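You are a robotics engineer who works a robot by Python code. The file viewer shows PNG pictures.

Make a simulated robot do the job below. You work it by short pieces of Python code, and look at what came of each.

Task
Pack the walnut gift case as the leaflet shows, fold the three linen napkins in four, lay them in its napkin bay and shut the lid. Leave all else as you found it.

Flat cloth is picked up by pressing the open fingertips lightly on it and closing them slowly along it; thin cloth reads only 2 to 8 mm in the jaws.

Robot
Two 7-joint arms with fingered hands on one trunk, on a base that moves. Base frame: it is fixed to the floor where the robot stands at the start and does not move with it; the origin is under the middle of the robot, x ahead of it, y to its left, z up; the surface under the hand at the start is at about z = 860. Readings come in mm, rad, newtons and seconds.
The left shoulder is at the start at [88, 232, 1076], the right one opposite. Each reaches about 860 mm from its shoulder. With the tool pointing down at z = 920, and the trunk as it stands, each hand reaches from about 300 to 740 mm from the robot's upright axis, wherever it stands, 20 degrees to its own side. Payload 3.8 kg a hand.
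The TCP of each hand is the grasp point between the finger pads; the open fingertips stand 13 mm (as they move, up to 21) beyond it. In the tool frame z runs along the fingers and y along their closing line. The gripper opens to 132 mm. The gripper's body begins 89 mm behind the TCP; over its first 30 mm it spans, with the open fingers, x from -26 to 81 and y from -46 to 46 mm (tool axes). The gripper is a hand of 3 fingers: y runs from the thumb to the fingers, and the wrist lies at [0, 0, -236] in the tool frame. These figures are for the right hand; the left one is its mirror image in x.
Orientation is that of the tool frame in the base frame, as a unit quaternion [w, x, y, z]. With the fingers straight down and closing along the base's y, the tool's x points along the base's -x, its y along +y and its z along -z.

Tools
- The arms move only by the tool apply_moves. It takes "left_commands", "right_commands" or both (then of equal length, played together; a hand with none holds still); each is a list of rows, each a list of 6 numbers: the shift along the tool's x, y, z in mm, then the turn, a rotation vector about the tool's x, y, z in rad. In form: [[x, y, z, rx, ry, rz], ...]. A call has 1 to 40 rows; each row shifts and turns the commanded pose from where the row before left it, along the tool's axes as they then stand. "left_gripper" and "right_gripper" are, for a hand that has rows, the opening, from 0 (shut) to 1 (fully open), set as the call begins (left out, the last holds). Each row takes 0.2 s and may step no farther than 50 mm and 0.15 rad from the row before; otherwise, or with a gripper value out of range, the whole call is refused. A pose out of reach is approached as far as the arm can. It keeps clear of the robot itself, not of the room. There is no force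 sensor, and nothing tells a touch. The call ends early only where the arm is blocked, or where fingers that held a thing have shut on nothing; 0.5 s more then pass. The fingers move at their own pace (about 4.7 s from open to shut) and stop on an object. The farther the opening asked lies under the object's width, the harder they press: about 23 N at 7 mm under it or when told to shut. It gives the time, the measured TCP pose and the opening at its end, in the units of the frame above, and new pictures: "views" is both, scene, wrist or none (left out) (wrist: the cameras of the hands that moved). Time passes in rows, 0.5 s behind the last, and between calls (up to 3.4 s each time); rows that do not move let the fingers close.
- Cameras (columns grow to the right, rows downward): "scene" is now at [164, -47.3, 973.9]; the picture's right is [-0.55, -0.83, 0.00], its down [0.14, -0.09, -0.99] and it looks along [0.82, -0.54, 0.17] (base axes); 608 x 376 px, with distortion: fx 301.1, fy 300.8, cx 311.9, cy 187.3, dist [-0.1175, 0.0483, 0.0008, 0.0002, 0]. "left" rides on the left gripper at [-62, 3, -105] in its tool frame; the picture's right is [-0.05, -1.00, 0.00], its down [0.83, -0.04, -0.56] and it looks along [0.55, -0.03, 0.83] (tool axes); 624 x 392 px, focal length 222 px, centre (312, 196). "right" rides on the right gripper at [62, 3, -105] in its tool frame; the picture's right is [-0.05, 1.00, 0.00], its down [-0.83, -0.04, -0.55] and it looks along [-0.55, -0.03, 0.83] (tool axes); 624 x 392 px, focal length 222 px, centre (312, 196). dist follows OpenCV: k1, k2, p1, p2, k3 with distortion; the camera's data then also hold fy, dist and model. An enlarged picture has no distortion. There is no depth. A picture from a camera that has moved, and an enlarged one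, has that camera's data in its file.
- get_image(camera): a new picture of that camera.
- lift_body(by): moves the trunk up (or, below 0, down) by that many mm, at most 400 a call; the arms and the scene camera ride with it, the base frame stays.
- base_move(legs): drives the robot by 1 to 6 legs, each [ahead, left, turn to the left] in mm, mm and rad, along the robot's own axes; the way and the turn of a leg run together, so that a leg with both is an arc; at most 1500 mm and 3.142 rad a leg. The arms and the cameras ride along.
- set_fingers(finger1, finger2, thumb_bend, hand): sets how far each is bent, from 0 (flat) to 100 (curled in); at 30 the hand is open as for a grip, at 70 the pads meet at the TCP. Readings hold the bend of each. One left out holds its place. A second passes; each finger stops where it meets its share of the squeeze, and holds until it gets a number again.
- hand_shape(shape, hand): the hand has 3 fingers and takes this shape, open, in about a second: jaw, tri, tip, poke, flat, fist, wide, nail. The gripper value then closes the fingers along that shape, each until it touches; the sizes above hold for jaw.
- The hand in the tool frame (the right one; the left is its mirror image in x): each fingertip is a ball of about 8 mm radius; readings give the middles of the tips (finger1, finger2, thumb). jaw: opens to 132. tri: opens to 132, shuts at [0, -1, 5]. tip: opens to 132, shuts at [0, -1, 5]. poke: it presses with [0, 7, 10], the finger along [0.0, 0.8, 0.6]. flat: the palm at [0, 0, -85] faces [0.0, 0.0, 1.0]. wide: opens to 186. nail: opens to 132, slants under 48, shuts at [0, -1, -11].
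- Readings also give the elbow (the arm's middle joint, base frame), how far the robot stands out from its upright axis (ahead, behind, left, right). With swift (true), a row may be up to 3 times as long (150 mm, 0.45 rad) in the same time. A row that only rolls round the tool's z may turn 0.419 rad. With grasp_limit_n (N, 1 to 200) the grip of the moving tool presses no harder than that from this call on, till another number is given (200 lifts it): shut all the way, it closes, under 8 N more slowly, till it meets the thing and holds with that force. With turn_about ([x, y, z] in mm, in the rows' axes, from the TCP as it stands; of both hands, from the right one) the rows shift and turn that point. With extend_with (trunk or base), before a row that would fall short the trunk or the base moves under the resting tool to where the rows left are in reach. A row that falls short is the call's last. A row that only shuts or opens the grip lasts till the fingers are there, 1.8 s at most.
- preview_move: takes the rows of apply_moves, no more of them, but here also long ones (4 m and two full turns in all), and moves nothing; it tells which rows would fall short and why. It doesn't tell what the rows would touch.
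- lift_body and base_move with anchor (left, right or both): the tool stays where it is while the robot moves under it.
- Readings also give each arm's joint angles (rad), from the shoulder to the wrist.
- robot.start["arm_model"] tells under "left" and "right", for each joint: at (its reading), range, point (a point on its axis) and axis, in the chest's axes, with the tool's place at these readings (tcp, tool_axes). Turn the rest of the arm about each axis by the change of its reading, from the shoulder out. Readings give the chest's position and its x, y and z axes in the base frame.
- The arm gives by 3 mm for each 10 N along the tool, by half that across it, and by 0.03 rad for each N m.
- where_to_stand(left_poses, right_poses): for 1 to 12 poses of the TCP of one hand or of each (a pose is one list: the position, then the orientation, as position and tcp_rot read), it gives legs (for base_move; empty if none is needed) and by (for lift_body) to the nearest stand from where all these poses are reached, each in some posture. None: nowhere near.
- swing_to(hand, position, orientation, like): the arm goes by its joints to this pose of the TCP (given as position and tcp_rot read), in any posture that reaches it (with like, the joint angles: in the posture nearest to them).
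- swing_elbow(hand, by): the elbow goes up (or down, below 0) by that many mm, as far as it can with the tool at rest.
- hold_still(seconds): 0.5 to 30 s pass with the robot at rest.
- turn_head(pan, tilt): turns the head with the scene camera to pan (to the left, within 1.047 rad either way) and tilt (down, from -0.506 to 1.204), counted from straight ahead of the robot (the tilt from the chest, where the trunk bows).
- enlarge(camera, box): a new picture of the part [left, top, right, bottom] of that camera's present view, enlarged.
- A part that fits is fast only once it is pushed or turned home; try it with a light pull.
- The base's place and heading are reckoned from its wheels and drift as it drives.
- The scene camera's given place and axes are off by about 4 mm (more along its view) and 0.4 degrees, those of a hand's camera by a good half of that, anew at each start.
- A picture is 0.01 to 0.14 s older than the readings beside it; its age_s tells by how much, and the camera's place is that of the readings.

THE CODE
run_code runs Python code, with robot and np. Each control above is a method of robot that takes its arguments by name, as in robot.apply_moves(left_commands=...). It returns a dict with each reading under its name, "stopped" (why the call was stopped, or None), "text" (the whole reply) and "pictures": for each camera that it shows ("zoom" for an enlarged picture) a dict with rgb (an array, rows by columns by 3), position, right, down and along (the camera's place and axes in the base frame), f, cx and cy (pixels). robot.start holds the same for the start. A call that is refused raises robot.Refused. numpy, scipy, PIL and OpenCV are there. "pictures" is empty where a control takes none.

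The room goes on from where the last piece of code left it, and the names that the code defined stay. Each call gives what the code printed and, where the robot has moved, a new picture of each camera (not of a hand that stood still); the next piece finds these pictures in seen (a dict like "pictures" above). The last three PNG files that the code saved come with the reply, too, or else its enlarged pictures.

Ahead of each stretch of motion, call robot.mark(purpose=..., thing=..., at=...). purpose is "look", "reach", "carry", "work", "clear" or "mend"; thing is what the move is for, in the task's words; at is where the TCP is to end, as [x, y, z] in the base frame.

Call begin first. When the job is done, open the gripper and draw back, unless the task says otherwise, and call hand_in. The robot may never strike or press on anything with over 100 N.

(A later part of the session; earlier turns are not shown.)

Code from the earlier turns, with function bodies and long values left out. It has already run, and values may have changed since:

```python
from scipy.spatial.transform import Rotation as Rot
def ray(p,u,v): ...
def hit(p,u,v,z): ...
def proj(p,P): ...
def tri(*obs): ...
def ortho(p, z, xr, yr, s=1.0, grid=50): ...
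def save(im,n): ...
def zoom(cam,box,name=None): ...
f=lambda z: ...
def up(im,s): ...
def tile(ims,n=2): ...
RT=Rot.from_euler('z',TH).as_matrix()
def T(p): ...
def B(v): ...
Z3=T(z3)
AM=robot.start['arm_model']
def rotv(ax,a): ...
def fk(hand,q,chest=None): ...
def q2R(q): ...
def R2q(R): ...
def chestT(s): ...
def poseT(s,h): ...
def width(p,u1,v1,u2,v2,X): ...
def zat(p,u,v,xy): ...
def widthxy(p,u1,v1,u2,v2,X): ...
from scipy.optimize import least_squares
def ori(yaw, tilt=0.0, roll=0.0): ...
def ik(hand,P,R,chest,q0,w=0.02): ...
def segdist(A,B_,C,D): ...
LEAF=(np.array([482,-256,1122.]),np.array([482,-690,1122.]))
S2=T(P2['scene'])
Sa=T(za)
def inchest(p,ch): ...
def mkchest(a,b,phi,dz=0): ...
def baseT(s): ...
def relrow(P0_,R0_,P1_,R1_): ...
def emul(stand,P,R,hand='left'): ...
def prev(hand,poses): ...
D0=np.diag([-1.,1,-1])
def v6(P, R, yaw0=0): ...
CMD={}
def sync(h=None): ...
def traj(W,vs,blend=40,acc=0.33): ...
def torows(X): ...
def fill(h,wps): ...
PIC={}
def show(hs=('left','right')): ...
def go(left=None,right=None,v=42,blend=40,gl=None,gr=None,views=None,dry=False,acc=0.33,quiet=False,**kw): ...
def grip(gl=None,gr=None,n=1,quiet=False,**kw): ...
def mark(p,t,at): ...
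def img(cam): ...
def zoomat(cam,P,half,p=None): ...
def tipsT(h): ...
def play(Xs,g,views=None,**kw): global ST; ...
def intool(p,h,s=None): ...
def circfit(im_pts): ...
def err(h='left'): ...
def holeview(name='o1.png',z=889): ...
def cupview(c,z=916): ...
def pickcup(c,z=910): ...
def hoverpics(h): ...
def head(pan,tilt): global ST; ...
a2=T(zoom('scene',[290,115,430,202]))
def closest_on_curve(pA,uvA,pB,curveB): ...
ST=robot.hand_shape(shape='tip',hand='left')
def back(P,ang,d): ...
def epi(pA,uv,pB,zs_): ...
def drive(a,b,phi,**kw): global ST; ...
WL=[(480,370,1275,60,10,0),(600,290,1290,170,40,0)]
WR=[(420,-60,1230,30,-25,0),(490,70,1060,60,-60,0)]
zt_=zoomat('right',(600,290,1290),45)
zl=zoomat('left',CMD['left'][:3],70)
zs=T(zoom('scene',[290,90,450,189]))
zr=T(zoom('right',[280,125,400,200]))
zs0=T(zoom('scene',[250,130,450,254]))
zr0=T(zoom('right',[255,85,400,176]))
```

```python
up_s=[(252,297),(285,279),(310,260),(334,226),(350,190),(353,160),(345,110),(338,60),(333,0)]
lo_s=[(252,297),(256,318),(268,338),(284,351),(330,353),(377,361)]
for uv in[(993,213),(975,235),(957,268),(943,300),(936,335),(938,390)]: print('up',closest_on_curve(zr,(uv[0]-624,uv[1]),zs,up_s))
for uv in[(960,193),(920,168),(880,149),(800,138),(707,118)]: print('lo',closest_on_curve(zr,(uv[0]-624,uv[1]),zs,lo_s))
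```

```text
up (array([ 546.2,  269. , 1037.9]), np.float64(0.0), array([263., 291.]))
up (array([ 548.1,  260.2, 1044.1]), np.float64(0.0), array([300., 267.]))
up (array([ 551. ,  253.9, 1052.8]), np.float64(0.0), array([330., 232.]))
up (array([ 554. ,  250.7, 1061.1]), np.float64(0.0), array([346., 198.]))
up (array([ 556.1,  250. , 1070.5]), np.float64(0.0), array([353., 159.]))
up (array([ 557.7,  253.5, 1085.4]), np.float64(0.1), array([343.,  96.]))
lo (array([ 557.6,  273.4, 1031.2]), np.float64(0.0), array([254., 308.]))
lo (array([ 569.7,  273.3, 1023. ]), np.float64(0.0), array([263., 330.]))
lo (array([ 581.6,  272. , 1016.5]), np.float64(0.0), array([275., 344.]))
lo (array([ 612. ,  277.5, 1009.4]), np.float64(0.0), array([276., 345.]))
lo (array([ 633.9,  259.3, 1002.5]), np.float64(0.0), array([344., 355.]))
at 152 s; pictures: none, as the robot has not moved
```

```python
def aim(d,y,yaw0):
    z=np.array(d,float);z/=np.linalg.norm(z); y=np.array(y,float);y=y-z*(y@z);y/=np.linalg.norm(y)
    return tuple(v6(np.zeros(3),np.stack([np.cross(y,z),y,z],1),yaw0)[3:])
d=np.array([0.75,0.40,-0.53]); angR=aim(d,(-0.1,0.85,0.45),40); print(angR)
WL=[(660,230,1290,183,42,0)]; WR=[back((629,191,1037),angR,75)]
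go(left=WL,right=WR,v=20,dry=True)
mark('reach','green napkin',(629,191,1037))
go(left=WL,right=WR,v=20,gr=36,views='both')
```

```text
(np.float64(-24.286285529115673), np.float64(-44.40515883936509), np.float64(-42.216316779557474))
26 rows: right hand would fall short: row 19, 20, 21, 22, 23, 24, 25 (row 19: joint 1, 2 at its end (1 is at the shoulder); short by 5.0 mm and 0.035 rad; another posture of the arm reaches the last pose; with extend_with the robot looks for a place from which the rows are in reach)
left 
NOTE ['right hand out of reach, approached as far as the arm can: row 19 (row 19: joint 1, 2 at its end (1 is at the shoulder); short by 5.0 mm and 0.035 rad)']
left at [ 644.8  245.7 1289.5  179.6   41.4    0.1] err [-15.2  15.7  -0.5  -3.4  -0.6   0.1] w 0.0 q [ 2.39  0.87 -1.62  1.49 -1.5   1.32  2.69] elbow [ 327.  495. 1421.] tips [[-11.5, 1.1, 4.6], [12.9, 1.2, 5.2], [0.9, 1.6, 0.3]]
right at [ 548.4  133.1 1073.1    0.8  -49.1  -30. ] err [-24.5 -28.   -3.6  25.   -4.7  12.2] w 35.5 q [-1.16  2.56  1.37  2.2   0.74 -0.63  0.22] elbow [ 304. -253. 1310.] tips [[12.4, 26.9, 6.0], [-12.3, 25.8, 6.1], [-0.6, -27.2, 4.3]]
t 156.7 stopped None chest [  63.  177. 1180.]
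Traceback (most recent call last):
  File "code59", line 8, in <module>
    go(left=WL,right=WR,v=20,gr=36,views='both')
    ~~^^^^^^^^^^^^^^^^^^^^^^^^^^^^^^^^^^^^^^^^^^
  File "code17", line 80, in go
    play(Xs,dict(left=gl,right=gr),views,**kw)
    ~~~~^^^^^^^^^^^^^^^^^^^^^^^^^^^^^^^^^^^^^^
  File "code20", line 17, in play
    show(Xs.keys()); raise RuntimeError('stopped: '+str(ST['stopped']))
                     ^^^^^^^^^^^^^^^^^^^^^^^^^^^^^^^^^^^^^^^^^^^^^^^^^^
RuntimeError: stopped: None
at 157 s; pictures: scene, right, left
```

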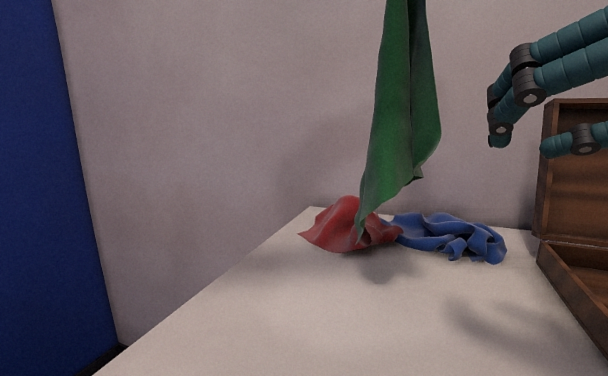

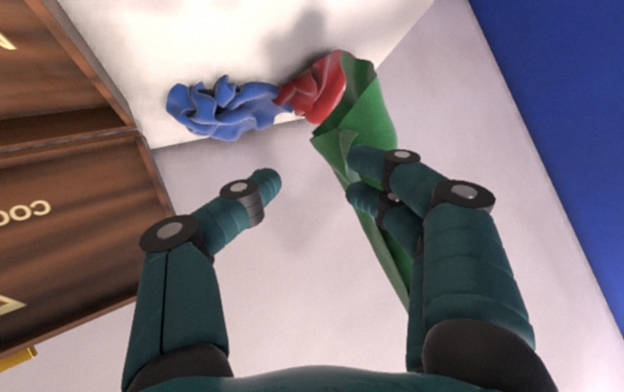

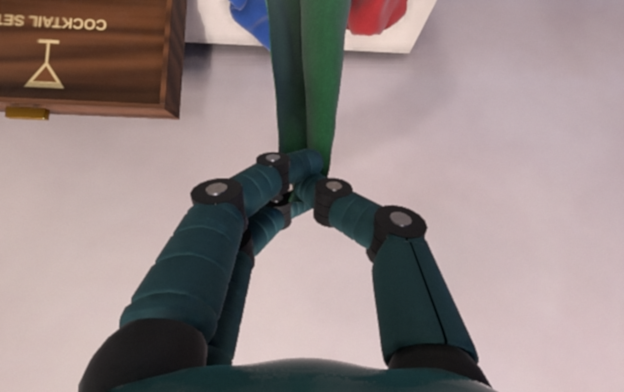

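```python
sync()
_go=go
def go(left=None,right=None,check=True,**kw):
    if check and not kw.get('dry'):
        hs=[h for h,w in(('left',left),('right',right)) if w is not None]
        W=np.concatenate([fill(h,dict(left=left,right=right)[h]) for h in hs],1)
        v=kw.get('v',42); vs=v if hasattr(v,'__len__') else [v]*(len(W)-1)
        X=traj(W,vs,kw.get('blend',40),kw.get('acc',0.33))
        idx=np.unique(np.linspace(0,len(X)-1,min(len(X),41)).astype(int))
        t=robot.preview_move(**{h+'_commands':torows(X[idx,6*i:6*i+6]) for i,h in enumerate(hs)})['text']
        if 'short' in t: raise RuntimeError('preview: '+t.split('fingertips')[0])
    return _go(left=left,right=right,**kw)
def swivel(hand,zs_):
    ch=chestT(ST); q=np.array(ST[hand+'_joint angles']); P,R,_,_=fk(hand,q,ch); rg=np.array(AM[hand]['range'])
    for ze in zs_:
        def res(x):
            t,Rt,pts,_=fk(hand,x,ch)
            return np.r_[(t-P)/100,Rot.from_matrix(Rt@R.T).as_rotvec()*2,(pts[3,2]-ze)/100,0.002*(x-q)]
        s=least_squares(res,np.clip(q,rg[:,0]+1e-3,rg[:,1]-1e-3),bounds=(rg[:,0],rg[:,1])); q=s.x
        print(ze,q,fk(hand,q,ch)[2][3].round(0),round(float(np.linalg.norm(res(q)[:7])*100),1))
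swivel('right',range(1300,1040,-25))
```

```text
1300 [-1.15  2.56  1.36  2.21  0.72 -0.63  0.24] [ 303. -252. 1311.] 11.2
1275 [-1.15  2.56  1.34  2.21  0.67 -0.62  0.28] [ 304. -252. 1311.] 35.9
1250 [-1.15  2.57  1.33  2.21  0.63 -0.61  0.32] [ 304. -252. 1310.] 60.7
1225 [-1.15  2.57  1.31  2.21  0.58 -0.6   0.36] [ 304. -252. 1310.] 85.5
1200 [-1.15  2.57  1.29  2.22  0.52 -0.59  0.4 ] [ 304. -252. 1309.] 110.3
1175 [-1.15  2.57  1.27  2.22  0.47 -0.58  0.44] [ 304. -252. 1309.] 135.0
1150 [-1.15  2.57  1.26  2.22  0.41 -0.58  0.49] [ 304. -253. 1308.] 159.8
1125 [-1.15  2.57  1.24  2.22  0.35 -0.57  0.54] [ 304. -253. 1308.] 184.5
1100 [-1.15  2.57  1.22  2.23  0.29 -0.57  0.59] [ 304. -253. 1307.] 209.3
1075 [-1.15  2.57  1.2   2.23  0.23 -0.56  0.64] [ 304. -254. 1307.] 234.1
1050 [-1.15  2.57  1.18  2.23  0.17 -0.56  0.69] [ 304. -254. 1306.] 258.8
at 157 s; pictures: none, as the robot has not moved
```

```python
zs=zoomat('scene',(600,220,1037),90); zr=zoomat('right',(600,220,1037),70)
save(tile([zs['rgb'],zr['rgb']]),'z.png')
qc=np.array(ST['right_joint angles']); ch=chestT(ST)
Pt=np.array(back((612,208,1037),angR,80)[:3]); Rt_=ori(*angR)
sols=[]
for q0 in([1.3,1.2,-1.2,2.2,0.7,-0.6,0.2],[1.8,1.3,-1.6,2.2,0.7,-0.6,0.2],[0.8,1.2,-0.9,2.2,0.,-0.6,0.8],[1.3,1.2,-1.2,2.2,-2.3,0.6,2.9],[0.5,0.9,-0.7,2.2,-0.5,-0.6,1.2]):
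    q,e,er=ik('right',Pt,Rt_,ch,q0); sols.append(q)
    print('sol',q,round(e,1),fk('right',q,ch)[2][3].round(0))
    for t in(.2,.35,.5,.65,.8):
        P,R,pts,_=fk('right',qc+(q-qc)*t,ch)
        print('    ',t,P.round(0),pts[5].round(0),pts[3].round(0),round(min(segdist(P,pts[5],*LEAF),segdist(pts[3],pts[5],*LEAF))))
```

```text
sol [ 1.55  0.94 -1.22  2.33  0.62 -1.28  0.44] 0.0 [ 392. -217. 1209.]
     0.2 [ 604.  -79. 1159.] [ 391. -101. 1260.] [ 199. -312. 1350.] 188
     0.35 [ 594. -194. 1182.] [ 375. -170. 1266.] [ 144. -354. 1310.] 119
     0.5 [ 592. -223. 1150.] [ 375. -193. 1239.] [ 141. -379. 1238.] 80
     0.65 [ 609. -151. 1105.] [ 397. -153. 1208.] [ 196. -373. 1173.] 112
     0.8 [ 613.   -8. 1086.] [ 412.  -61. 1199.] [ 287. -328. 1151.] 155
sol [ 1.82  0.99 -1.51  2.33  0.61 -1.14  0.65] 0.0 [ 385. -208. 1278.]
     0.2 [ 604.  -78. 1160.] [ 392. -103. 1261.] [ 197. -310. 1355.] 188
     0.35 [ 596. -188. 1182.] [ 376. -171. 1265.] [ 143. -352. 1315.] 122
     0.5 [ 598. -203. 1150.] [ 379. -188. 1237.] [ 147. -377. 1246.] 91
     0.65 [ 616. -115. 1111.] [ 403. -140. 1210.] [ 210. -368. 1192.] 135
     0.8 [ 610.   29. 1095.] [ 413.  -43. 1204.] [ 301. -320. 1190.] 161
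sol [ 1.46  0.91 -1.11  2.33  0.62 -1.33  0.36] 0.0 [ 393. -216. 1182.]
     0.2 [ 604.  -81. 1160.] [ 391. -102. 1260.] [ 199. -314. 1348.] 187
     0.35 [ 594. -199. 1183.] [ 374. -171. 1266.] [ 143. -356. 1307.] 117
     0.5 [ 589. -232. 1149.] [ 373. -195. 1238.] [ 138. -380. 1233.] 76
     0.65 [ 606. -163. 1102.] [ 395. -158. 1206.] [ 191. -374. 1164.] 102
     0.8 [ 613.  -20. 1081.] [ 412.  -67. 1196.] [ 282. -329. 1134.] 154
sol [ 1.03  0.55 -0.62  2.31 -2.67  1.64  3.  ] 0.0 [ 372. -160. 1028.]
     0.2 [ 560.   39. 1214.] [ 389. -117. 1263.] [ 189. -328. 1332.] 219
     0.35 [ 519.  -19. 1220.] [ 365. -194. 1263.] [ 125. -371. 1275.] 185
     0.5 [ 494.  -43. 1155.] [ 359. -224. 1224.] [ 113. -388. 1179.] 144
     0.65 [ 502.  -18. 1073.] [ 382. -191. 1181.] [ 161. -367. 1082.] 130
     0.8 [ 532.   50. 1027.] [ 409.  -94. 1168.] [ 251. -303. 1022.] 156
sol [ 1.37  0.86 -1.01  2.32  0.61 -1.39  0.28] 0.0 [ 392. -213. 1154.]
     0.2 [ 605.  -84. 1161.] [ 391. -103. 1260.] [ 199. -316. 1345.] 185
     0.35 [ 592. -205. 1183.] [ 373. -173. 1265.] [ 141. -358. 1303.] 114
     0.5 [ 586. -241. 1147.] [ 371. -199. 1237.] [ 135. -382. 1226.] 70
     0.65 [ 603. -175. 1097.] [ 393. -163. 1204.] [ 187. -374. 1152.] 93
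     0.8 [ 612.  -32. 1076.] [ 411.  -72. 1193.] [ 277. -328. 1117.] 152
at 158 s; pictures: z.png
```

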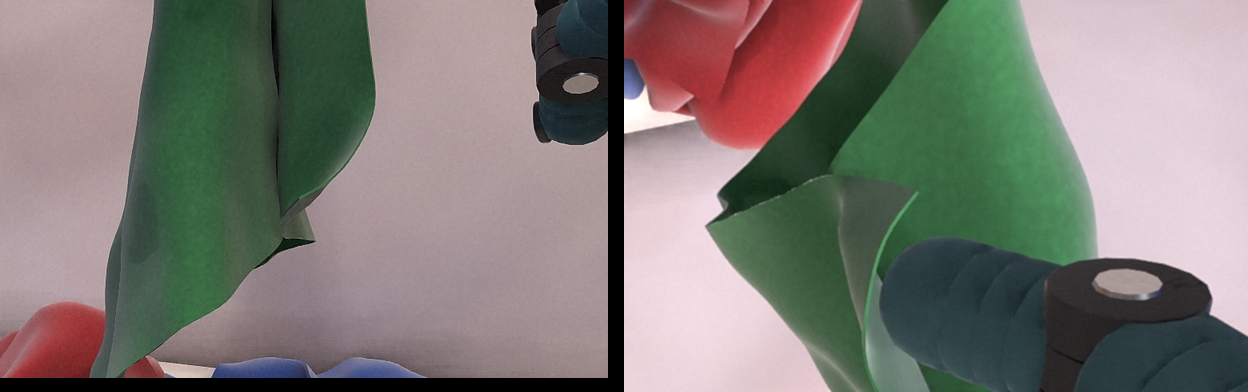

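```python
print('corner',tri((zs,282,217),(zr,917-624,193)))
def handpts(hand,P,R):
    sx=1 if hand=='right' else -1
    return np.array([P+R@np.array(v) for v in[(0,0,10),(0,55,-45),(0,-55,-45),(81*sx,0,-105),(0,0,-120),(0,0,-180)]])
def ptseg(X,A,B_):
    t=np.clip((X-A)@(B_-A)/((B_-A)@(B_-A)),0,1); return np.linalg.norm(X-A-t[...,None]*(B_-A),axis=-1)
def pathinfo(q0,q1,hand='right',n=13):
    out=[];Ps=[]
    for t in np.linspace(0,1,n):
        P,R,pts,_=fk(hand,q0+(q1-q0)*t,ch); Ps.append(P)
        X=np.r_[handpts(hand,P,R),[pts[5],(pts[5]+pts[3])/2,pts[3]]]
        out.append(ptseg(X,*LEAF).min())
    Ps=np.array(Ps); return min(out),ptseg(Ps,Ps[0],Ps[-1]).max(),np.linalg.norm(np.diff(Ps,axis=0),axis=1).sum(),Ps
qe=sols[1]; best=[]
rng=np.random.default_rng(0)
for k in range(500):
    qm=(qc+qe)/2+rng.normal(0,1,7)*[.2,.15,.3,.15,.4,.4,.3]; qm[3]=min(qm[3],2.42)
    c1,d1,l1,Pa=pathinfo(qc,qm,n=7);c2,d2,l2,Pb=pathinfo(qm,qe,n=7)
    pts=fk('right',qm,ch)[2]
    if min(c1,c2)>135 and pts[5][0]>310: best.append((l1+l2,min(c1,c2),d1,d2,qm))
best.sort(key=lambda x:x[0])
for b_ in best[:4]:
    P,R,pts,_=fk('right',b_[4],ch); print(np.round(b_[:4]),b_[4],v6(P,R).round(0),pts[5].round(0))
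qm=best[0][4]; print(pathinfo(qc,qm,n=7)[3].round(0),pathinfo(qm,qe,n=7)[3].round(0))
```

```text
corner (array([ 608.13,  222.71, 1029.91]), [2.5, 2.5])
[457. 152.  57.  33.] [ 0.36  1.88 -0.41  2.42  1.02  0.04  0.46] [ 485.   -5. 1089.  -37.   -7.  -71.] [ 344. -179. 1165.]
[498. 161.  37.  54.] [ 0.07  1.87  0.1   2.42  0.37 -0.21  0.35] [ 522.  -17. 1165.  -26.  -61.  -62.] [ 343. -161. 1219.]
[521. 160.  72.  42.] [ 0.36  1.69 -0.11  2.42  0.29 -0.11  1.  ] [ 510.   20. 1203.  -41.  -25.  -87.] [ 351. -155. 1215.]
[526. 147.  34.  42.] [ 0.16  1.82  0.3   2.42  1.21 -0.61  0.23] [ 521.  -42. 1183.  -45.  -32.  -61.] [ 332. -147. 1279.]
[[ 548.  133. 1073.]
 [ 552.   70. 1074.]
 [ 548.   12. 1081.]
 [ 537.  -29. 1086.]
 [ 522.  -45. 1087.]
 [ 504.  -36. 1086.]
 [ 485.   -5. 1089.]] [[ 485.   -5. 1089.]
 [ 507.    5. 1077.]
 [ 524.   34. 1066.]
 [ 536.   74. 1059.]
 [ 542.  116. 1056.]
 [ 546.  152. 1062.]
 [ 552.  176. 1079.]]
at 158 s; pictures: none, as the robot has not moved
```

```python
def swing(hand,P,R,like):
    global ST
    ST=robot.swing_to(hand=hand,position=B(P),orientation=R2q(RT@R),like=[float(x) for x in like]); sync(hand); show([hand])
Pg=np.array(back((623,213,1031),angR,80)[:3])
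qe,e,er=ik('right',Pg,ori(*angR),ch,sols[1]); print(qe,e)
mark('mend','right arm posture',Pg)
P,R,_,_=fk('right',qm,ch)
swing('right',P,R,qm)
assert abs(ST['right_joint angles'][0]-qm[0])<0.9
swing('right',Pg,ori(*angR),qe)
zs=zoomat('scene',(610,220,1037),70); zr=zoomat('right',(610,220,1037),70)
save(tile([zs['rgb'],zr['rgb']]),'z.png')
```

```text
[ 1.8   0.97 -1.52  2.29  0.6  -1.12  0.64] 0.0010295768030767177
right at [ 485.7   -4.9 1088.8  -36.7   -7.4  -70.9] err [0. 0. 0. 0. 0. 0.] w 35.5 q [ 0.28  1.87 -0.32  2.42  1.    0.03  0.49] elbow [ 140. -373. 1267.] tips [[12.4, 26.9, 6.0], [-12.3, 25.8, 6.1], [-0.6, -27.2, 4.3]]
t 161.9 stopped None chest [  64.  177. 1180.]
right at [ 563.4  181.4 1073.8  -24.2  -44.6  -41.9] err [0. 0. 0. 0. 0. 0.] w 35.5 q [ 1.83  0.97 -1.54  2.29  0.6  -1.12  0.65] elbow [ 390. -201. 1277.] tips [[12.4, 26.9, 6.0], [-12.3, 25.8, 6.1], [-0.6, -27.2, 4.3]]
t 165.4 stopped None chest [  64.  178. 1180.]
at 165 s; pictures: scene, right, z.png
```

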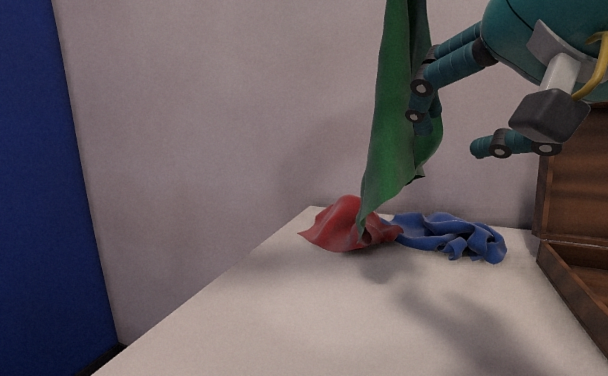

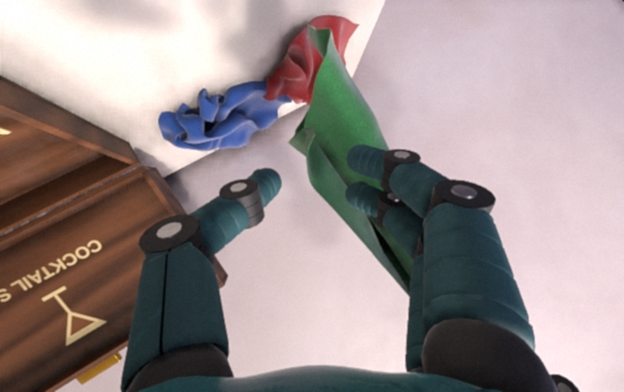

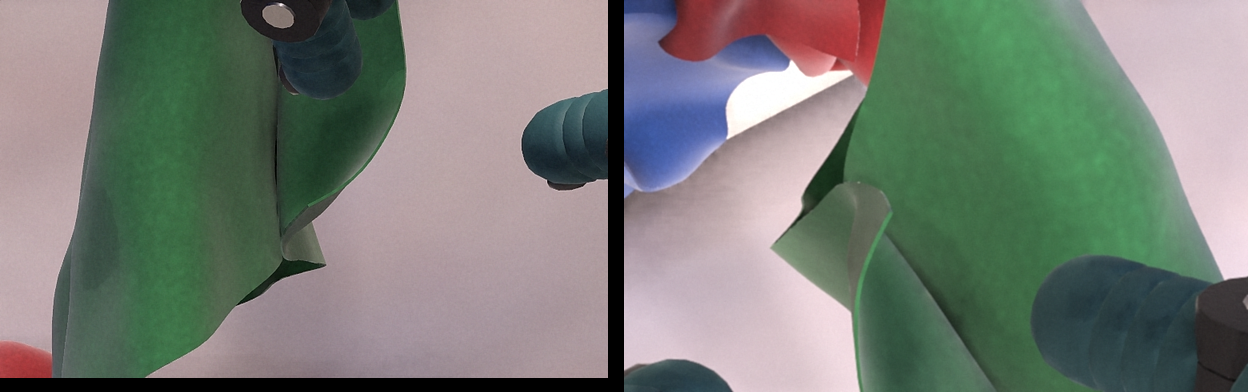

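```python
tp=tipsT('right'); print(tp); print('scene proj',proj(zs,tp)); 
pr=img('right'); print('right proj',proj(pr,tp))
X,e=tri((zs,281,237),(zr,267,209)); print(X,e)
P,R=poseT(ST,'right'); print('tool',R.T@(X-P))
for X_ in[(608,223,1030)]: print(proj(zr,X_),proj(zs,X_))
up_s=[(281,237),(310,210),(345,185),(380,142),(402,100),(406,60),(398,0)]
for uv in[(880,235),(865,260),(858,290),(856,330),(860,390)]:
    o=closest_on_curve(zr,(uv[0]-624,uv[1]),zs,up_s); print(o,R.T@(o[0]-P))
z2=T(zoom('right',[230,120,420,239])); save(up(z2['rgb'],2),'z.png'); print(proj(z2,tp)*2)
```

```text
[[ 556.59  210.86 1074.72]
 [ 572.85  202.71 1091.48]
 [ 570.37  159.27 1058.99]]
scene proj [[348.37  52.97]
 [396.51 -29.42]
 [608.08 131.8 ]]
right proj [[361.65 156.41]
 [356.81 194.81]
 [264.99 183.55]]
[ 653.99  224.44 1019.37] [2.1, 2.1]
tool [ -8.05   0.49 113.79]
[307.89 150.52] [279.67 220.65]
(array([ 628.9,  212.9, 1032.7]), np.float64(0.0), array([324., 200.])) [-4.48 -0.15 83.34]
(array([ 646.2,  212.1, 1030.8]), np.float64(0.0), array([327., 198.])) [-14.62  -3.87  97.01]
(array([ 643.4,  206.8, 1036.5]), np.float64(0.0), array([349., 180.])) [-18.35  -5.43  89.8 ]
(array([ 644.6,  202.3, 1043.4]), np.float64(0.0), array([369., 156.])) [-25.29  -6.21  85.26]
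(array([ 647.9,  197. , 1054.2]), np.float64(0.1), array([394., 116.])) [-36.56  -6.09  79.92]
[[864.76 240.34]
 [832.97 492.57]
 [229.75 418.61]]
at 165 s; pictures: z.png
```

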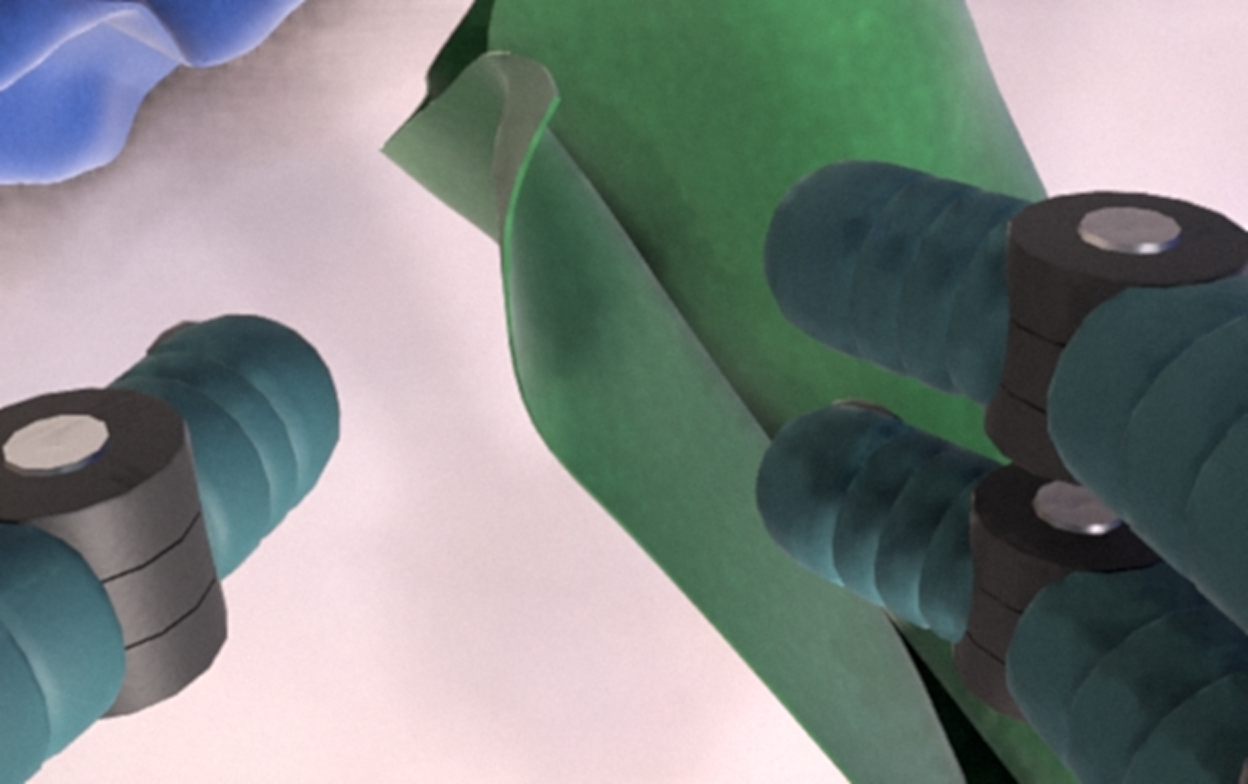

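```python
prt=intool(pr,'right')
def camat(v,base=prt):
    R=ori(*v[3:])@D0; q=dict(base); q['position']=R@base['position']+np.array(v[:3])
    for k in('right','down','along'): q[k]=R@base[k]
    return q
c1=camat([548.4,133.1,1073.1,0.8,-49.1,-30.])
u,v=proj(c1,(600,220,1037)); l,t=round(u-70),round(v-70*392/624); s=140/624
uv1=(l+(293+.5)*s-.5,t+(193+.5)*s-.5); print(uv1)
X,e=tri((c1,*uv1),(z2,557/2,98/2)); print(X,e,R.T@(X-P))
X,e=tri((c1,*uv1),(z2,557/2,98/2),(zs,281+30,237-8)); print(X,e,R.T@(X-P))
cv=[(557,98),(535,145),(515,200),(505,250),(510,330),(527,405)]; cv=[(a/2,b/2) for a,b in cv]
for a,b in[(903,210),(885,240),(872,275),(866,320)]:
    o=closest_on_curve(c1,(l+(a-624)*s,t+b*s),z2,cv); print(o,R.T@(o[0]-P))
cv=[(557,98),(548,70),(525,55),(495,52),(440,100),(383,150)]; cv=[(a/2,b/2) for a,b in cv]
for a,b in[(880,182),(832,175),(790,190)]:
    o=closest_on_curve(c1,(l+(a-624)*s,t+b*s),z2,cv); print(o,R.T@(o[0]-P))
```

```text
(354.349358974359, 133.91346153846155)
[ 587.01  204.41 1040.99] [1.7, 1.7] [14.43  1.51 44.16]
[ 601.51  213.4  1034.09] [2.8, 5.8, 4.9] [12.48  4.29 62.25]
(array([ 594.9,  206.7, 1040. ]), np.float64(0.2), array([278.,  49.])) [10.67  2.07 51.51]
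(array([ 596.4,  201.1, 1044.3]), np.float64(0.0), array([265.,  79.])) [ 5.04 -0.94 48.14]
(array([ 595.7,  194.6, 1050.4]), np.float64(0.0), array([254., 116.])) [-0.69 -3.61 41.82]
(array([ 596.7,  190.1, 1058.2]), np.float64(0.0), array([255., 158.])) [-8.13 -3.94 36.66]
(array([ 595.3,  204.5, 1033. ]), np.float64(0.0), array([253.,  27.])) [14.68 -3.22 54.65]
(array([ 617.1,  209.9, 1023. ]), np.float64(1.5), array([248.,  26.])) [ 9.11 -5.94 78.44]
(array([ 647.8,  218.6, 1012.5]), np.float64(0.9), array([248.,  26.])) [ -0.92  -7.11 110.48]
at 165 s; pictures: none, as the robot has not moved
```

```python
def tmove(h,d):
    v=CMD[h]; return tuple(v[:3]+ori(*v[3:])@np.array(d,float))+tuple(v[3:])
mark('reach','green napkin',tmove('right',(-4,-4,55)))
go(right=[tmove('right',(-3,-4,25)),tmove('right',(-4,-4,55))],v=15,blend=10,views='both')
z3_=T(zoom('right',[230,120,420,239])); zs=zoomat('scene',CMD['right'][:3],70)
save(tile([zs['rgb'],z3_['rgb']]),'z.png')
```

```text
right at [ 607.9  199.3 1044.9  -24.4  -44.5  -42. ] err [ 0.1  0.8 -0.7 -0.1  0.1 -0. ] w 35.5 q [ 1.76  0.88 -1.56  2.1   0.55 -1.03  0.6 ] elbow [ 405. -181. 1251.] tips [[12.4, 26.9, 6.0], [-12.3, 25.8, 6.1], [-0.6, -27.2, 4.3]]
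t 166.8 stopped None chest [  64.  178. 1180.]
at 167 s; pictures: scene, right, z.png
```

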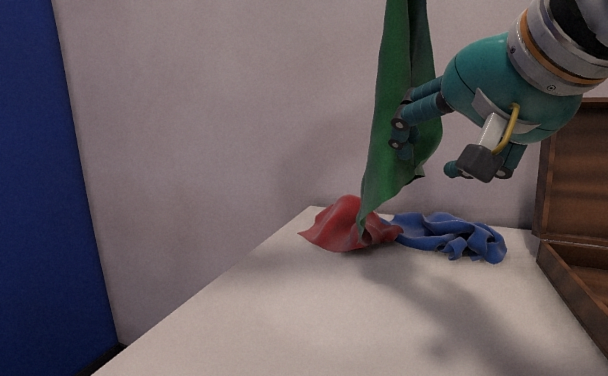

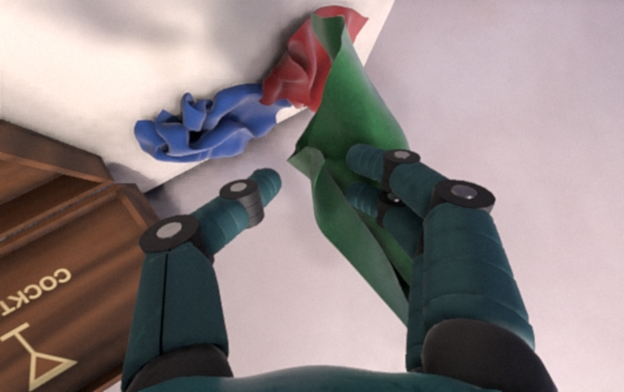

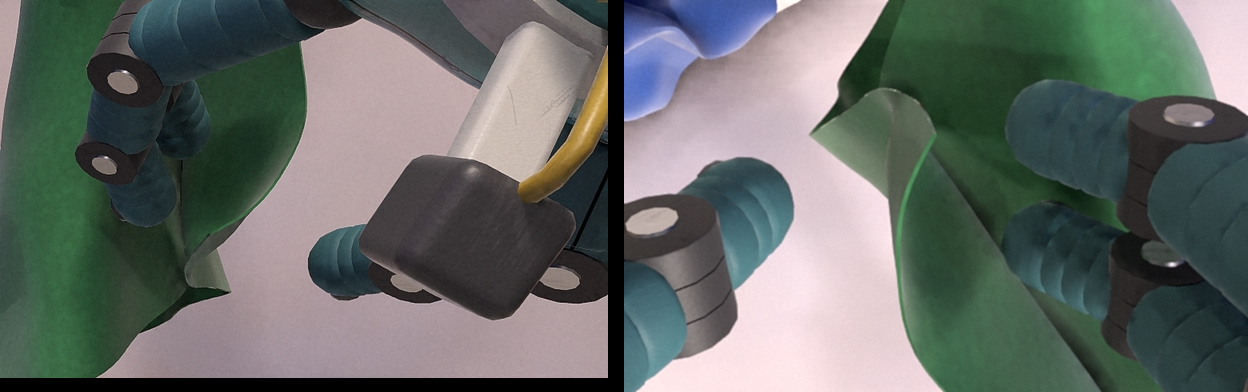

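```python
P,R=poseT(ST,'right')
X,e=tri((z3_,936-624,133),(z2,557/2,98/2)); print(X,e,R.T@(X-P))
X,e=tri((z3_,936-624,133),(z2,557/2,98/2),(c1,*uv1)); print(X,e,R.T@(X-P))
X,e=tri((z3_,809-624,134),(z2,382/2,150/2)); print('kink',X,e,R.T@(X-P))
tp=tipsT('right'); print(proj(zs,tp))
X,e=tri((z3_,936-624,133),(zs,186+30,263-8)); print(X,e,R.T@(X-P))
```

```text
[ 604.29  210.39 1037.47] [0.8, 0.8] [10.82  6.57  5.62]
[ 588.94  205.97 1040.35] [0.9, 1.9, 1.6] [17.46  5.94 -9.17]
kink [ 685.16  203.1  1005.86] [0.0, 0.0] [-21.7  -24.58  80.22]
[[165.64 190.83]
 [207.25 120.97]
 [376.29 255.65]]
[ 619.    215.45 1030.96] [3.9, 3.9] [ 7.31  6.1  22.11]
at 167 s; pictures: none, as the robot has not moved
```

```python
go(right=[tmove('right',(2,0,9))],v=8,gr=22,quiet=True,views='both')
za=T(zoom('right',[230,120,420,239]))
grip(gr=0,n=2,views='both')
zb=T(zoom('right',[230,120,420,239])); zs=zoomat('scene',CMD['right'][:3],70)
save(tile([za['rgb'],zb['rgb'],zs['rgb']]),'z.png')
```

```text
right at [ 613.   203.2 1038.6  -24.4  -44.5  -42. ] err [-0.3  0.6 -0.8 -0.1  0.1 -0. ] w 0.0 q [ 1.75  0.86 -1.56  2.08  0.53 -1.02  0.6 ] elbow [ 408. -176. 1246.] tips [[12.2, -1.0, 4.4], [-12.1, 6.1, 7.2], [0.3, -3.1, 3.5]]
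t 169.4 stopped None chest [  64.  177. 1180.]
at 171 s; pictures: scene, right, z.png
```

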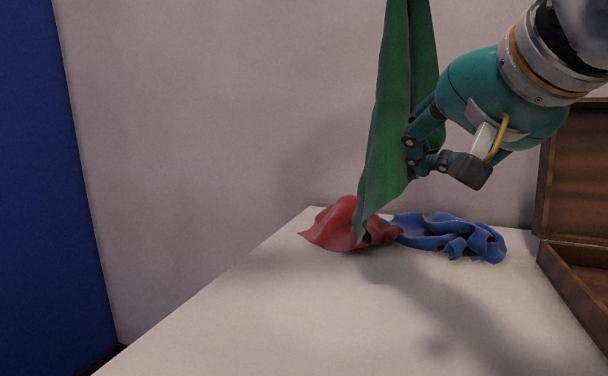

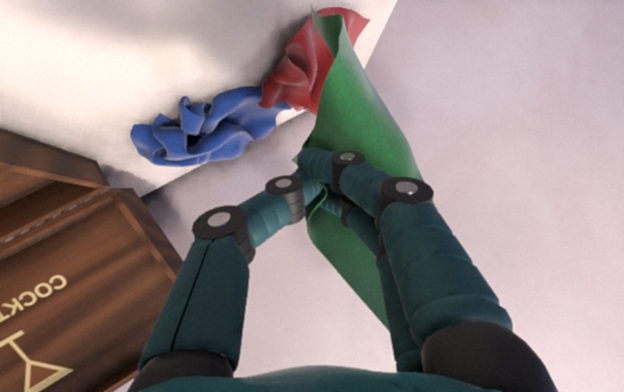

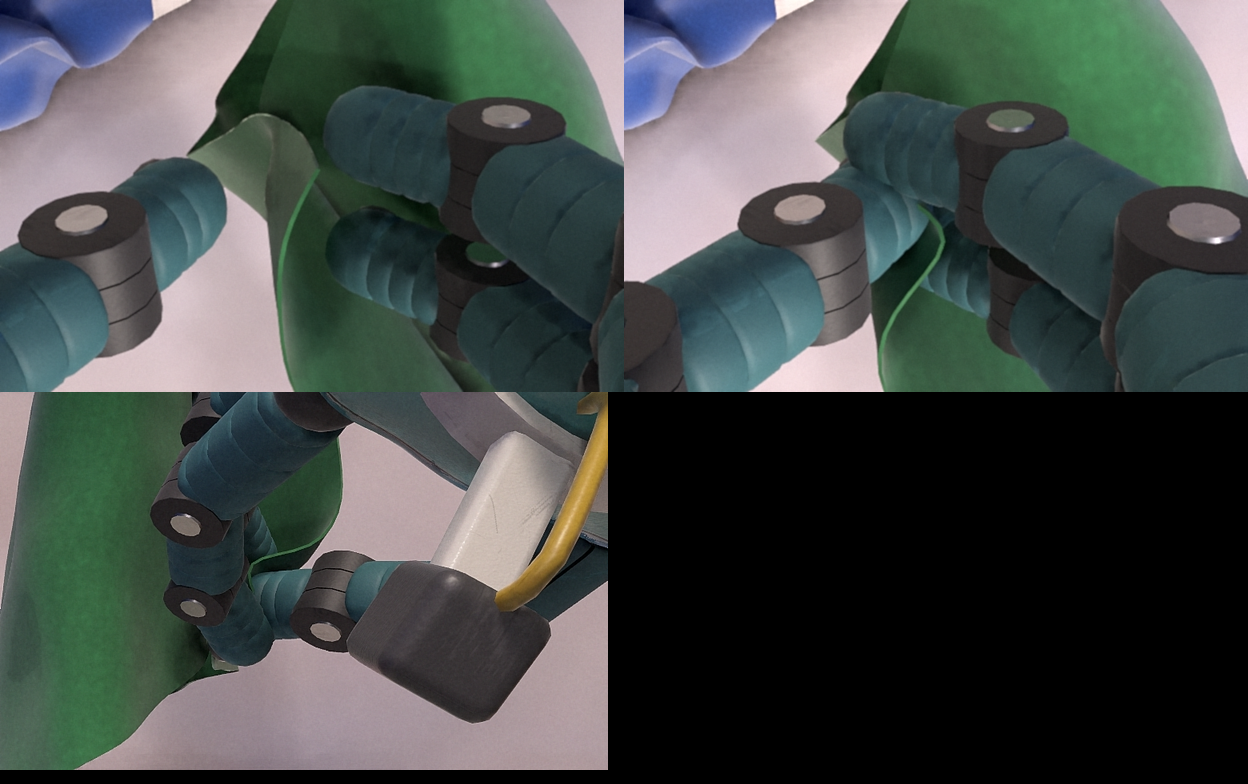

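```python
dn=lambda t:(np.sin(np.radians(t)),0,-np.cos(np.radians(t)))
aL=aim(dn(15),(0,-1,0),180); aR=aim(dn(15),(-1,0.3,0),70); print(aL,aR)
mark('work','green napkin',(530,130,1180))
go(left=[(610,335,1255,180,30,0),(530,375,1180)+aL],right=[(585,150,1090,20,-30,-25),(530,130,1180)+aR],v=25,blend=80,views='both')
head(0.2,0.2)
```

```text
(np.float64(180.0), np.float64(15.000000000000009), np.float64(-0.0)) (np.float64(73.30075576600638), np.float64(-4.402781127429798), np.float64(14.353497637192353))
left at [ 530.3  375.6 1179.5  179.9   14.7    0.1] err [ 0.3  0.6 -0.5 -0.1 -0.3  0.1] w 0.0 q [ 2.26  1.25 -1.64  1.84 -1.2   1.46  2.56] elbow [ 286.  609. 1382.] tips [[-11.8, 0.1, 3.6], [12.2, 0.0, 6.1], [0.9, 1.6, 0.3]]
right at [ 530.5  129.8 1179.5   73.4   -4.8   14.3] err [ 0.5 -0.2 -0.5  0.1 -0.4 -0.1] w 0.0 q [ 2.33  0.9  -1.63  1.7   1.99 -1.41 -1.6 ] elbow [ 345. -144. 1408.] tips [[12.4, -1.8, 3.4], [-12.1, 6.1, 7.2], [-0.8, -0.5, 3.3]]
t 177.0 stopped None chest [  63.  177. 1180.]
head [0.202, 0.199] [ 277.51  199.7  1092.7 ] [ 0.96  0.21 -0.2 ]
at 179 s; pictures: scene, right, left
```

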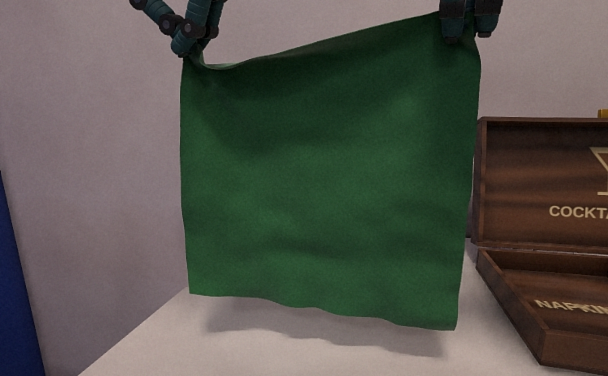

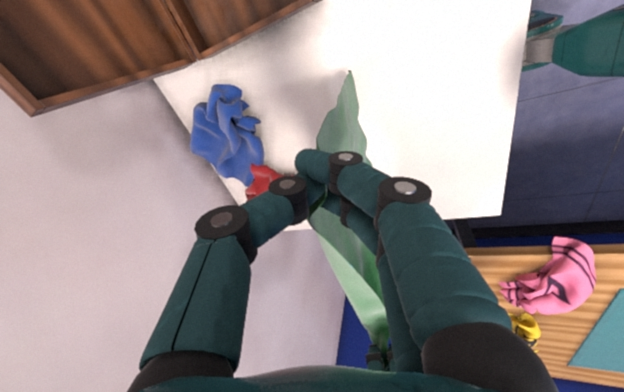

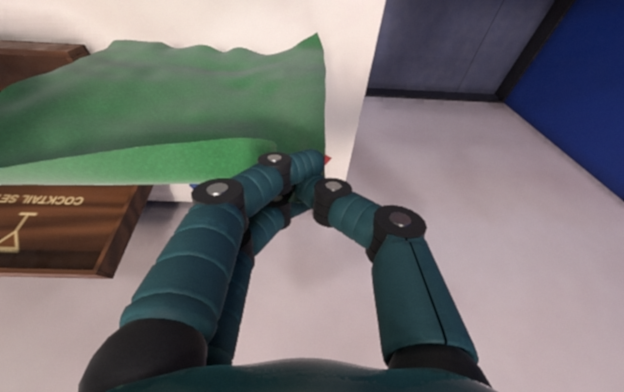

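```python
za=T(zoom('scene',[150,10,290,97])); zb=T(zoom('scene',[400,0,520,75])); zc=T(zoom('left',[200,110,360,210])); zd=T(zoom('right',[250,130,410,230]))
save(tile([za['rgb'],zb['rgb'],zc['rgb'],zd['rgb']]),'z.png')
S=PIC['scene']
BL,e=tri((S,189,293),(PIC['left'],318,33)); print('BL',BL,e)
BR,e=tri((S,456,330),(PIC['right'],350,69)); print('BR',BR,e,np.linalg.norm(BL-BR))
print(proj(S,tipsT('left')),proj(S,tipsT('right')))
```

```text
BL [516.99 381.8  926.46] [0.4, 0.4]
BR [537.27 117.8  908.36] [1.5, 1.5] 265.39521920442047
[[176.27  36.05]
 [191.89  38.92]
 [185.3   32.06]] [[495.26  15.01]
 [457.94  21.71]
 [475.54  15.73]]
at 184 s; pictures: z.png
```

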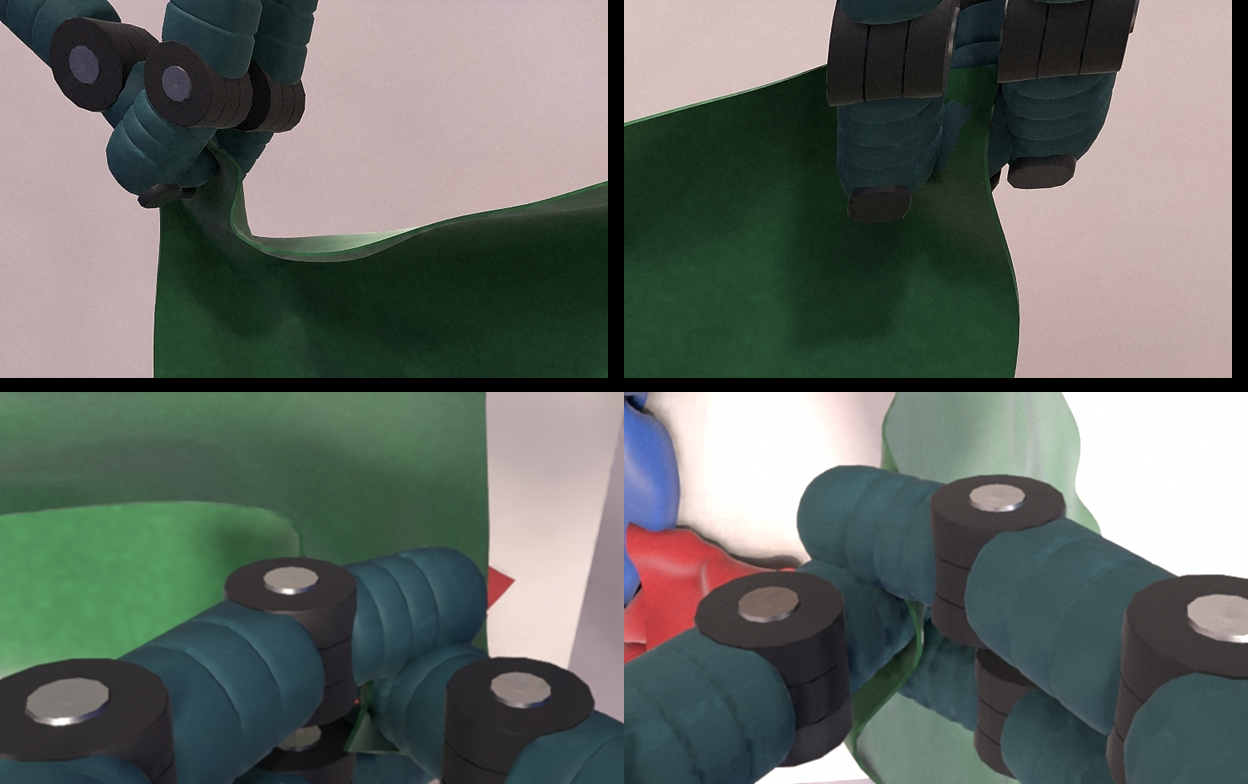

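```python
tl=tipsT('left');tr=tipsT('right'); print(proj(za,tl),proj(zb,tr))
OBS=[(Sa,(1053/2,484/2),(386.5,81.6,915.5),1),(Sa,(649/2,465/2),(367.3,173,915.5),1),(Sa,(288/2,399/2),(367,276,915.5),1),(S2,(396,187),(481.7,22,919),1),
 (Sa,(515/2,162/2),(520,334,913),.7),(Sa,(880/2,85/2),(646,239,915.5),.5),
 (Z3,(333,177),(386.5,81.6,915.5),1),(Z3,(510.5,117.5),(481.7,22,919),1),(Z3,(214,103),(646,239,915.5),.5),
 (za,(141,158),tl[0],1),(zb,(888-624,168),tr[1],1),(zb,(1055-624,135),tr[0],1),
 (a2,(377,137),(516,-175,891),.7)]
def corr(p,x):
    M=np.stack([p['right'],p['down'],p['along']],1); M2=M@Rot.from_rotvec(x[3:6]/1000).as_matrix()
    q=dict(p);q['position']=p['position']+M@x[:3];q['right'],q['down'],q['along']=M2.T; return q
def resid(x,prior=True):
    o=[]
    for p,uv,X,w in OBS:
        o_,d=ray(corr(p,x),*uv); D=np.array(X)-o_; o.append(w*(D-d*(D@d)))
    return np.r_[np.concatenate(o),x[:3]*2/6,x[3:]*2/9] if prior else np.array(o)
sol=least_squares(resid,np.zeros(6)); XS=sol.x; print(XS); print(np.c_[resid(np.zeros(6),False),resid(XS,False)])
SC=lambda p:corr(p,XS)
print('BL',tri((SC(S),189,293),(PIC['left'],318,33)));print('BR',tri((SC(S),456,330),(PIC['right'],350,69)))
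```

```text
[[128.67 115.9 ]
 [194.51 130.52]
 [165.92 100.38]] [[473.11  76.53]
 [292.1  115.98]
 [377.7   83.65]]
[-0.92 -4.66 -8.1  -2.02 -1.77  7.09]
[[ 1.35  2.84  2.69  0.13  0.89  0.48]
 [-0.14  4.68  4.24  0.14  0.39  0.52]
 [-0.25  3.96  6.07  1.54 -0.93  0.22]
 [ 1.32  0.83  2.53 -0.27  1.08 -0.56]
 [-1.26  2.94  3.12 -0.84  0.18 -1.41]
 [-0.1   2.26  2.77 -0.49  1.09  0.05]
 [-0.52  5.26  4.31  0.23 -0.1   0.91]
 [ 0.26  5.61  1.89 -0.21  2.14 -1.48]
 [-1.44  3.64  2.14 -0.25  0.43 -0.58]
 [-2.55  0.3   7.84  0.77 -1.2   0.29]
 [-2.57 -2.99  6.81 -0.38 -1.02  0.6 ]
 [-3.35 -4.05  7.06 -0.84 -1.71  1.07]
 [ 1.32  0.4   2.02 -0.32 -0.52 -0.73]]
BL (array([514.45, 383.43, 930.8 ]), [2.8, 2.8])
BR (array([536.95, 117.08, 908.2 ]), [0.7, 0.7])
at 184 s; pictures: none, as the robot has not moved
```

```python
_T=T
def T(p,scene=None):
    q=_T(p)
    # scene pictures are told apart by their size
    return SC(q) if q['rgb'].shape[1]==608 else q
def orthoV(p,a,br,zr_,s=2,grid=20):
    # vertical plane at a; re-use ortho through a swapped frame (x'=z, y'=b, z'=-a)
    M=np.array([[0,0,1.],[0,1,0],[-1,0,0]]); q=dict(p)
    for k in('position','right','down','along'): q[k]=M@p[k]
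    return ortho(q,-a,zr_,br,s,grid)
S=img('scene'); save(orthoV(S,535,(80,430),(870,1230),2.6),'o1.png')
```

```text
at 187 s; pictures: o1.png
```

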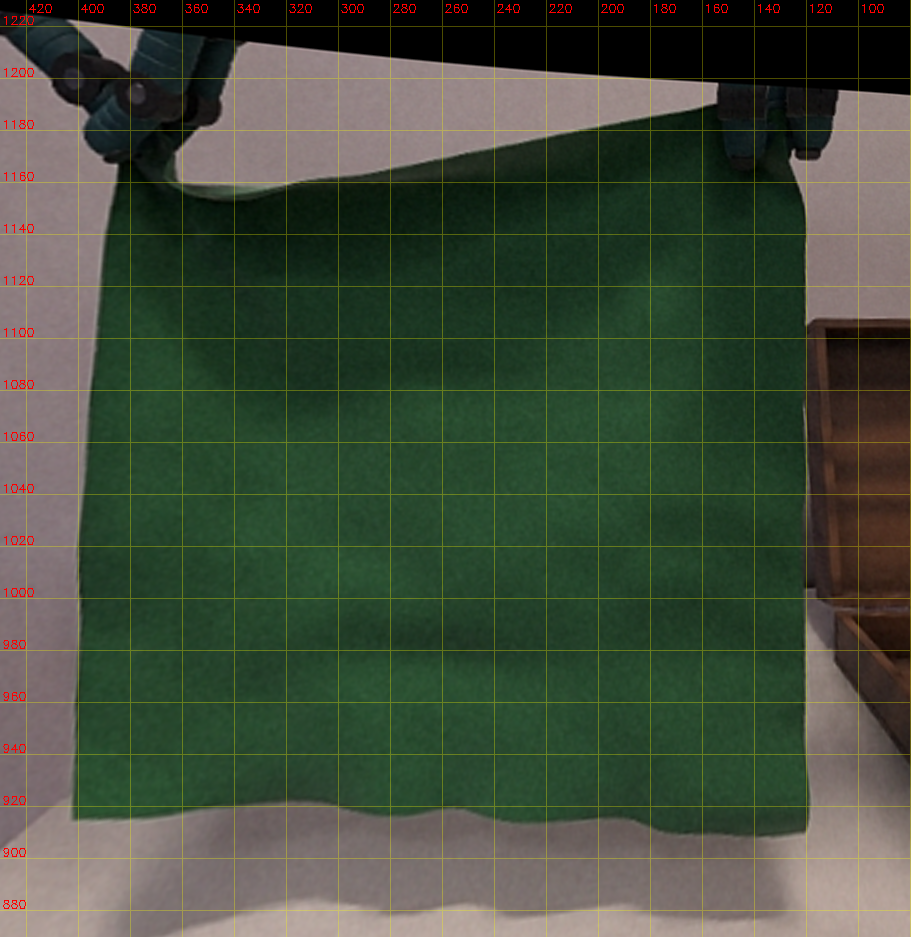

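```python
aL=(180,12,0); aR=aim((0.2,0.12,-1),(-1,0.15,0),80); print(aR)
mark('work','green napkin',(635,128,985))
pa=[(465,1140),(495,1116),(635,985)]
go(left=[(a,388,z)+aL for a,z in pa],right=[(a,128,z)+aR for a,z in pa],v=[16,12,16],blend=15,views='both')
head(0.25,0.6)
def top(p,name='o1.png',z=862,ar=(400,720),br=(60,460),s=2.8): save(ortho(p,z,ar,br,s,grid=20),name)
top(PIC['scene'])
```

```text
(np.float64(81.46923439005184), np.float64(-8.437750339580475), np.float64(10.095062390920264))
left at [634.2 387.3 984.9 180.   12.   -0.2] err [-0.8 -0.7 -0.1 -0.  -0.  -0.2] w 0.0 q [ 1.89  1.02 -1.76  1.56 -1.4   1.14  2.44] elbow [ 366.  577. 1292.] tips [[-11.8, 0.1, 3.6], [12.2, 0.0, 6.1], [0.9, 1.6, 0.3]]
right at [634.6 128.8 985.   81.4  -8.6   9.9] err [-0.4  0.8 -0.  -0.  -0.1 -0.2] w 0.0 q [ 1.92  0.75 -1.72  1.44  1.82 -1.09 -1.92] elbow [ 414. -131. 1287.] tips [[12.4, -1.8, 3.4], [-12.1, 6.1, 7.2], [-0.8, -0.5, 3.3]]
t 191.9 stopped None chest [  64.  177. 1180.]
head [0.248, 0.6] [ 267.53  202.44 1062.33] [ 0.79  0.22 -0.57]
at 194 s; pictures: scene, right, left, o1.png
```

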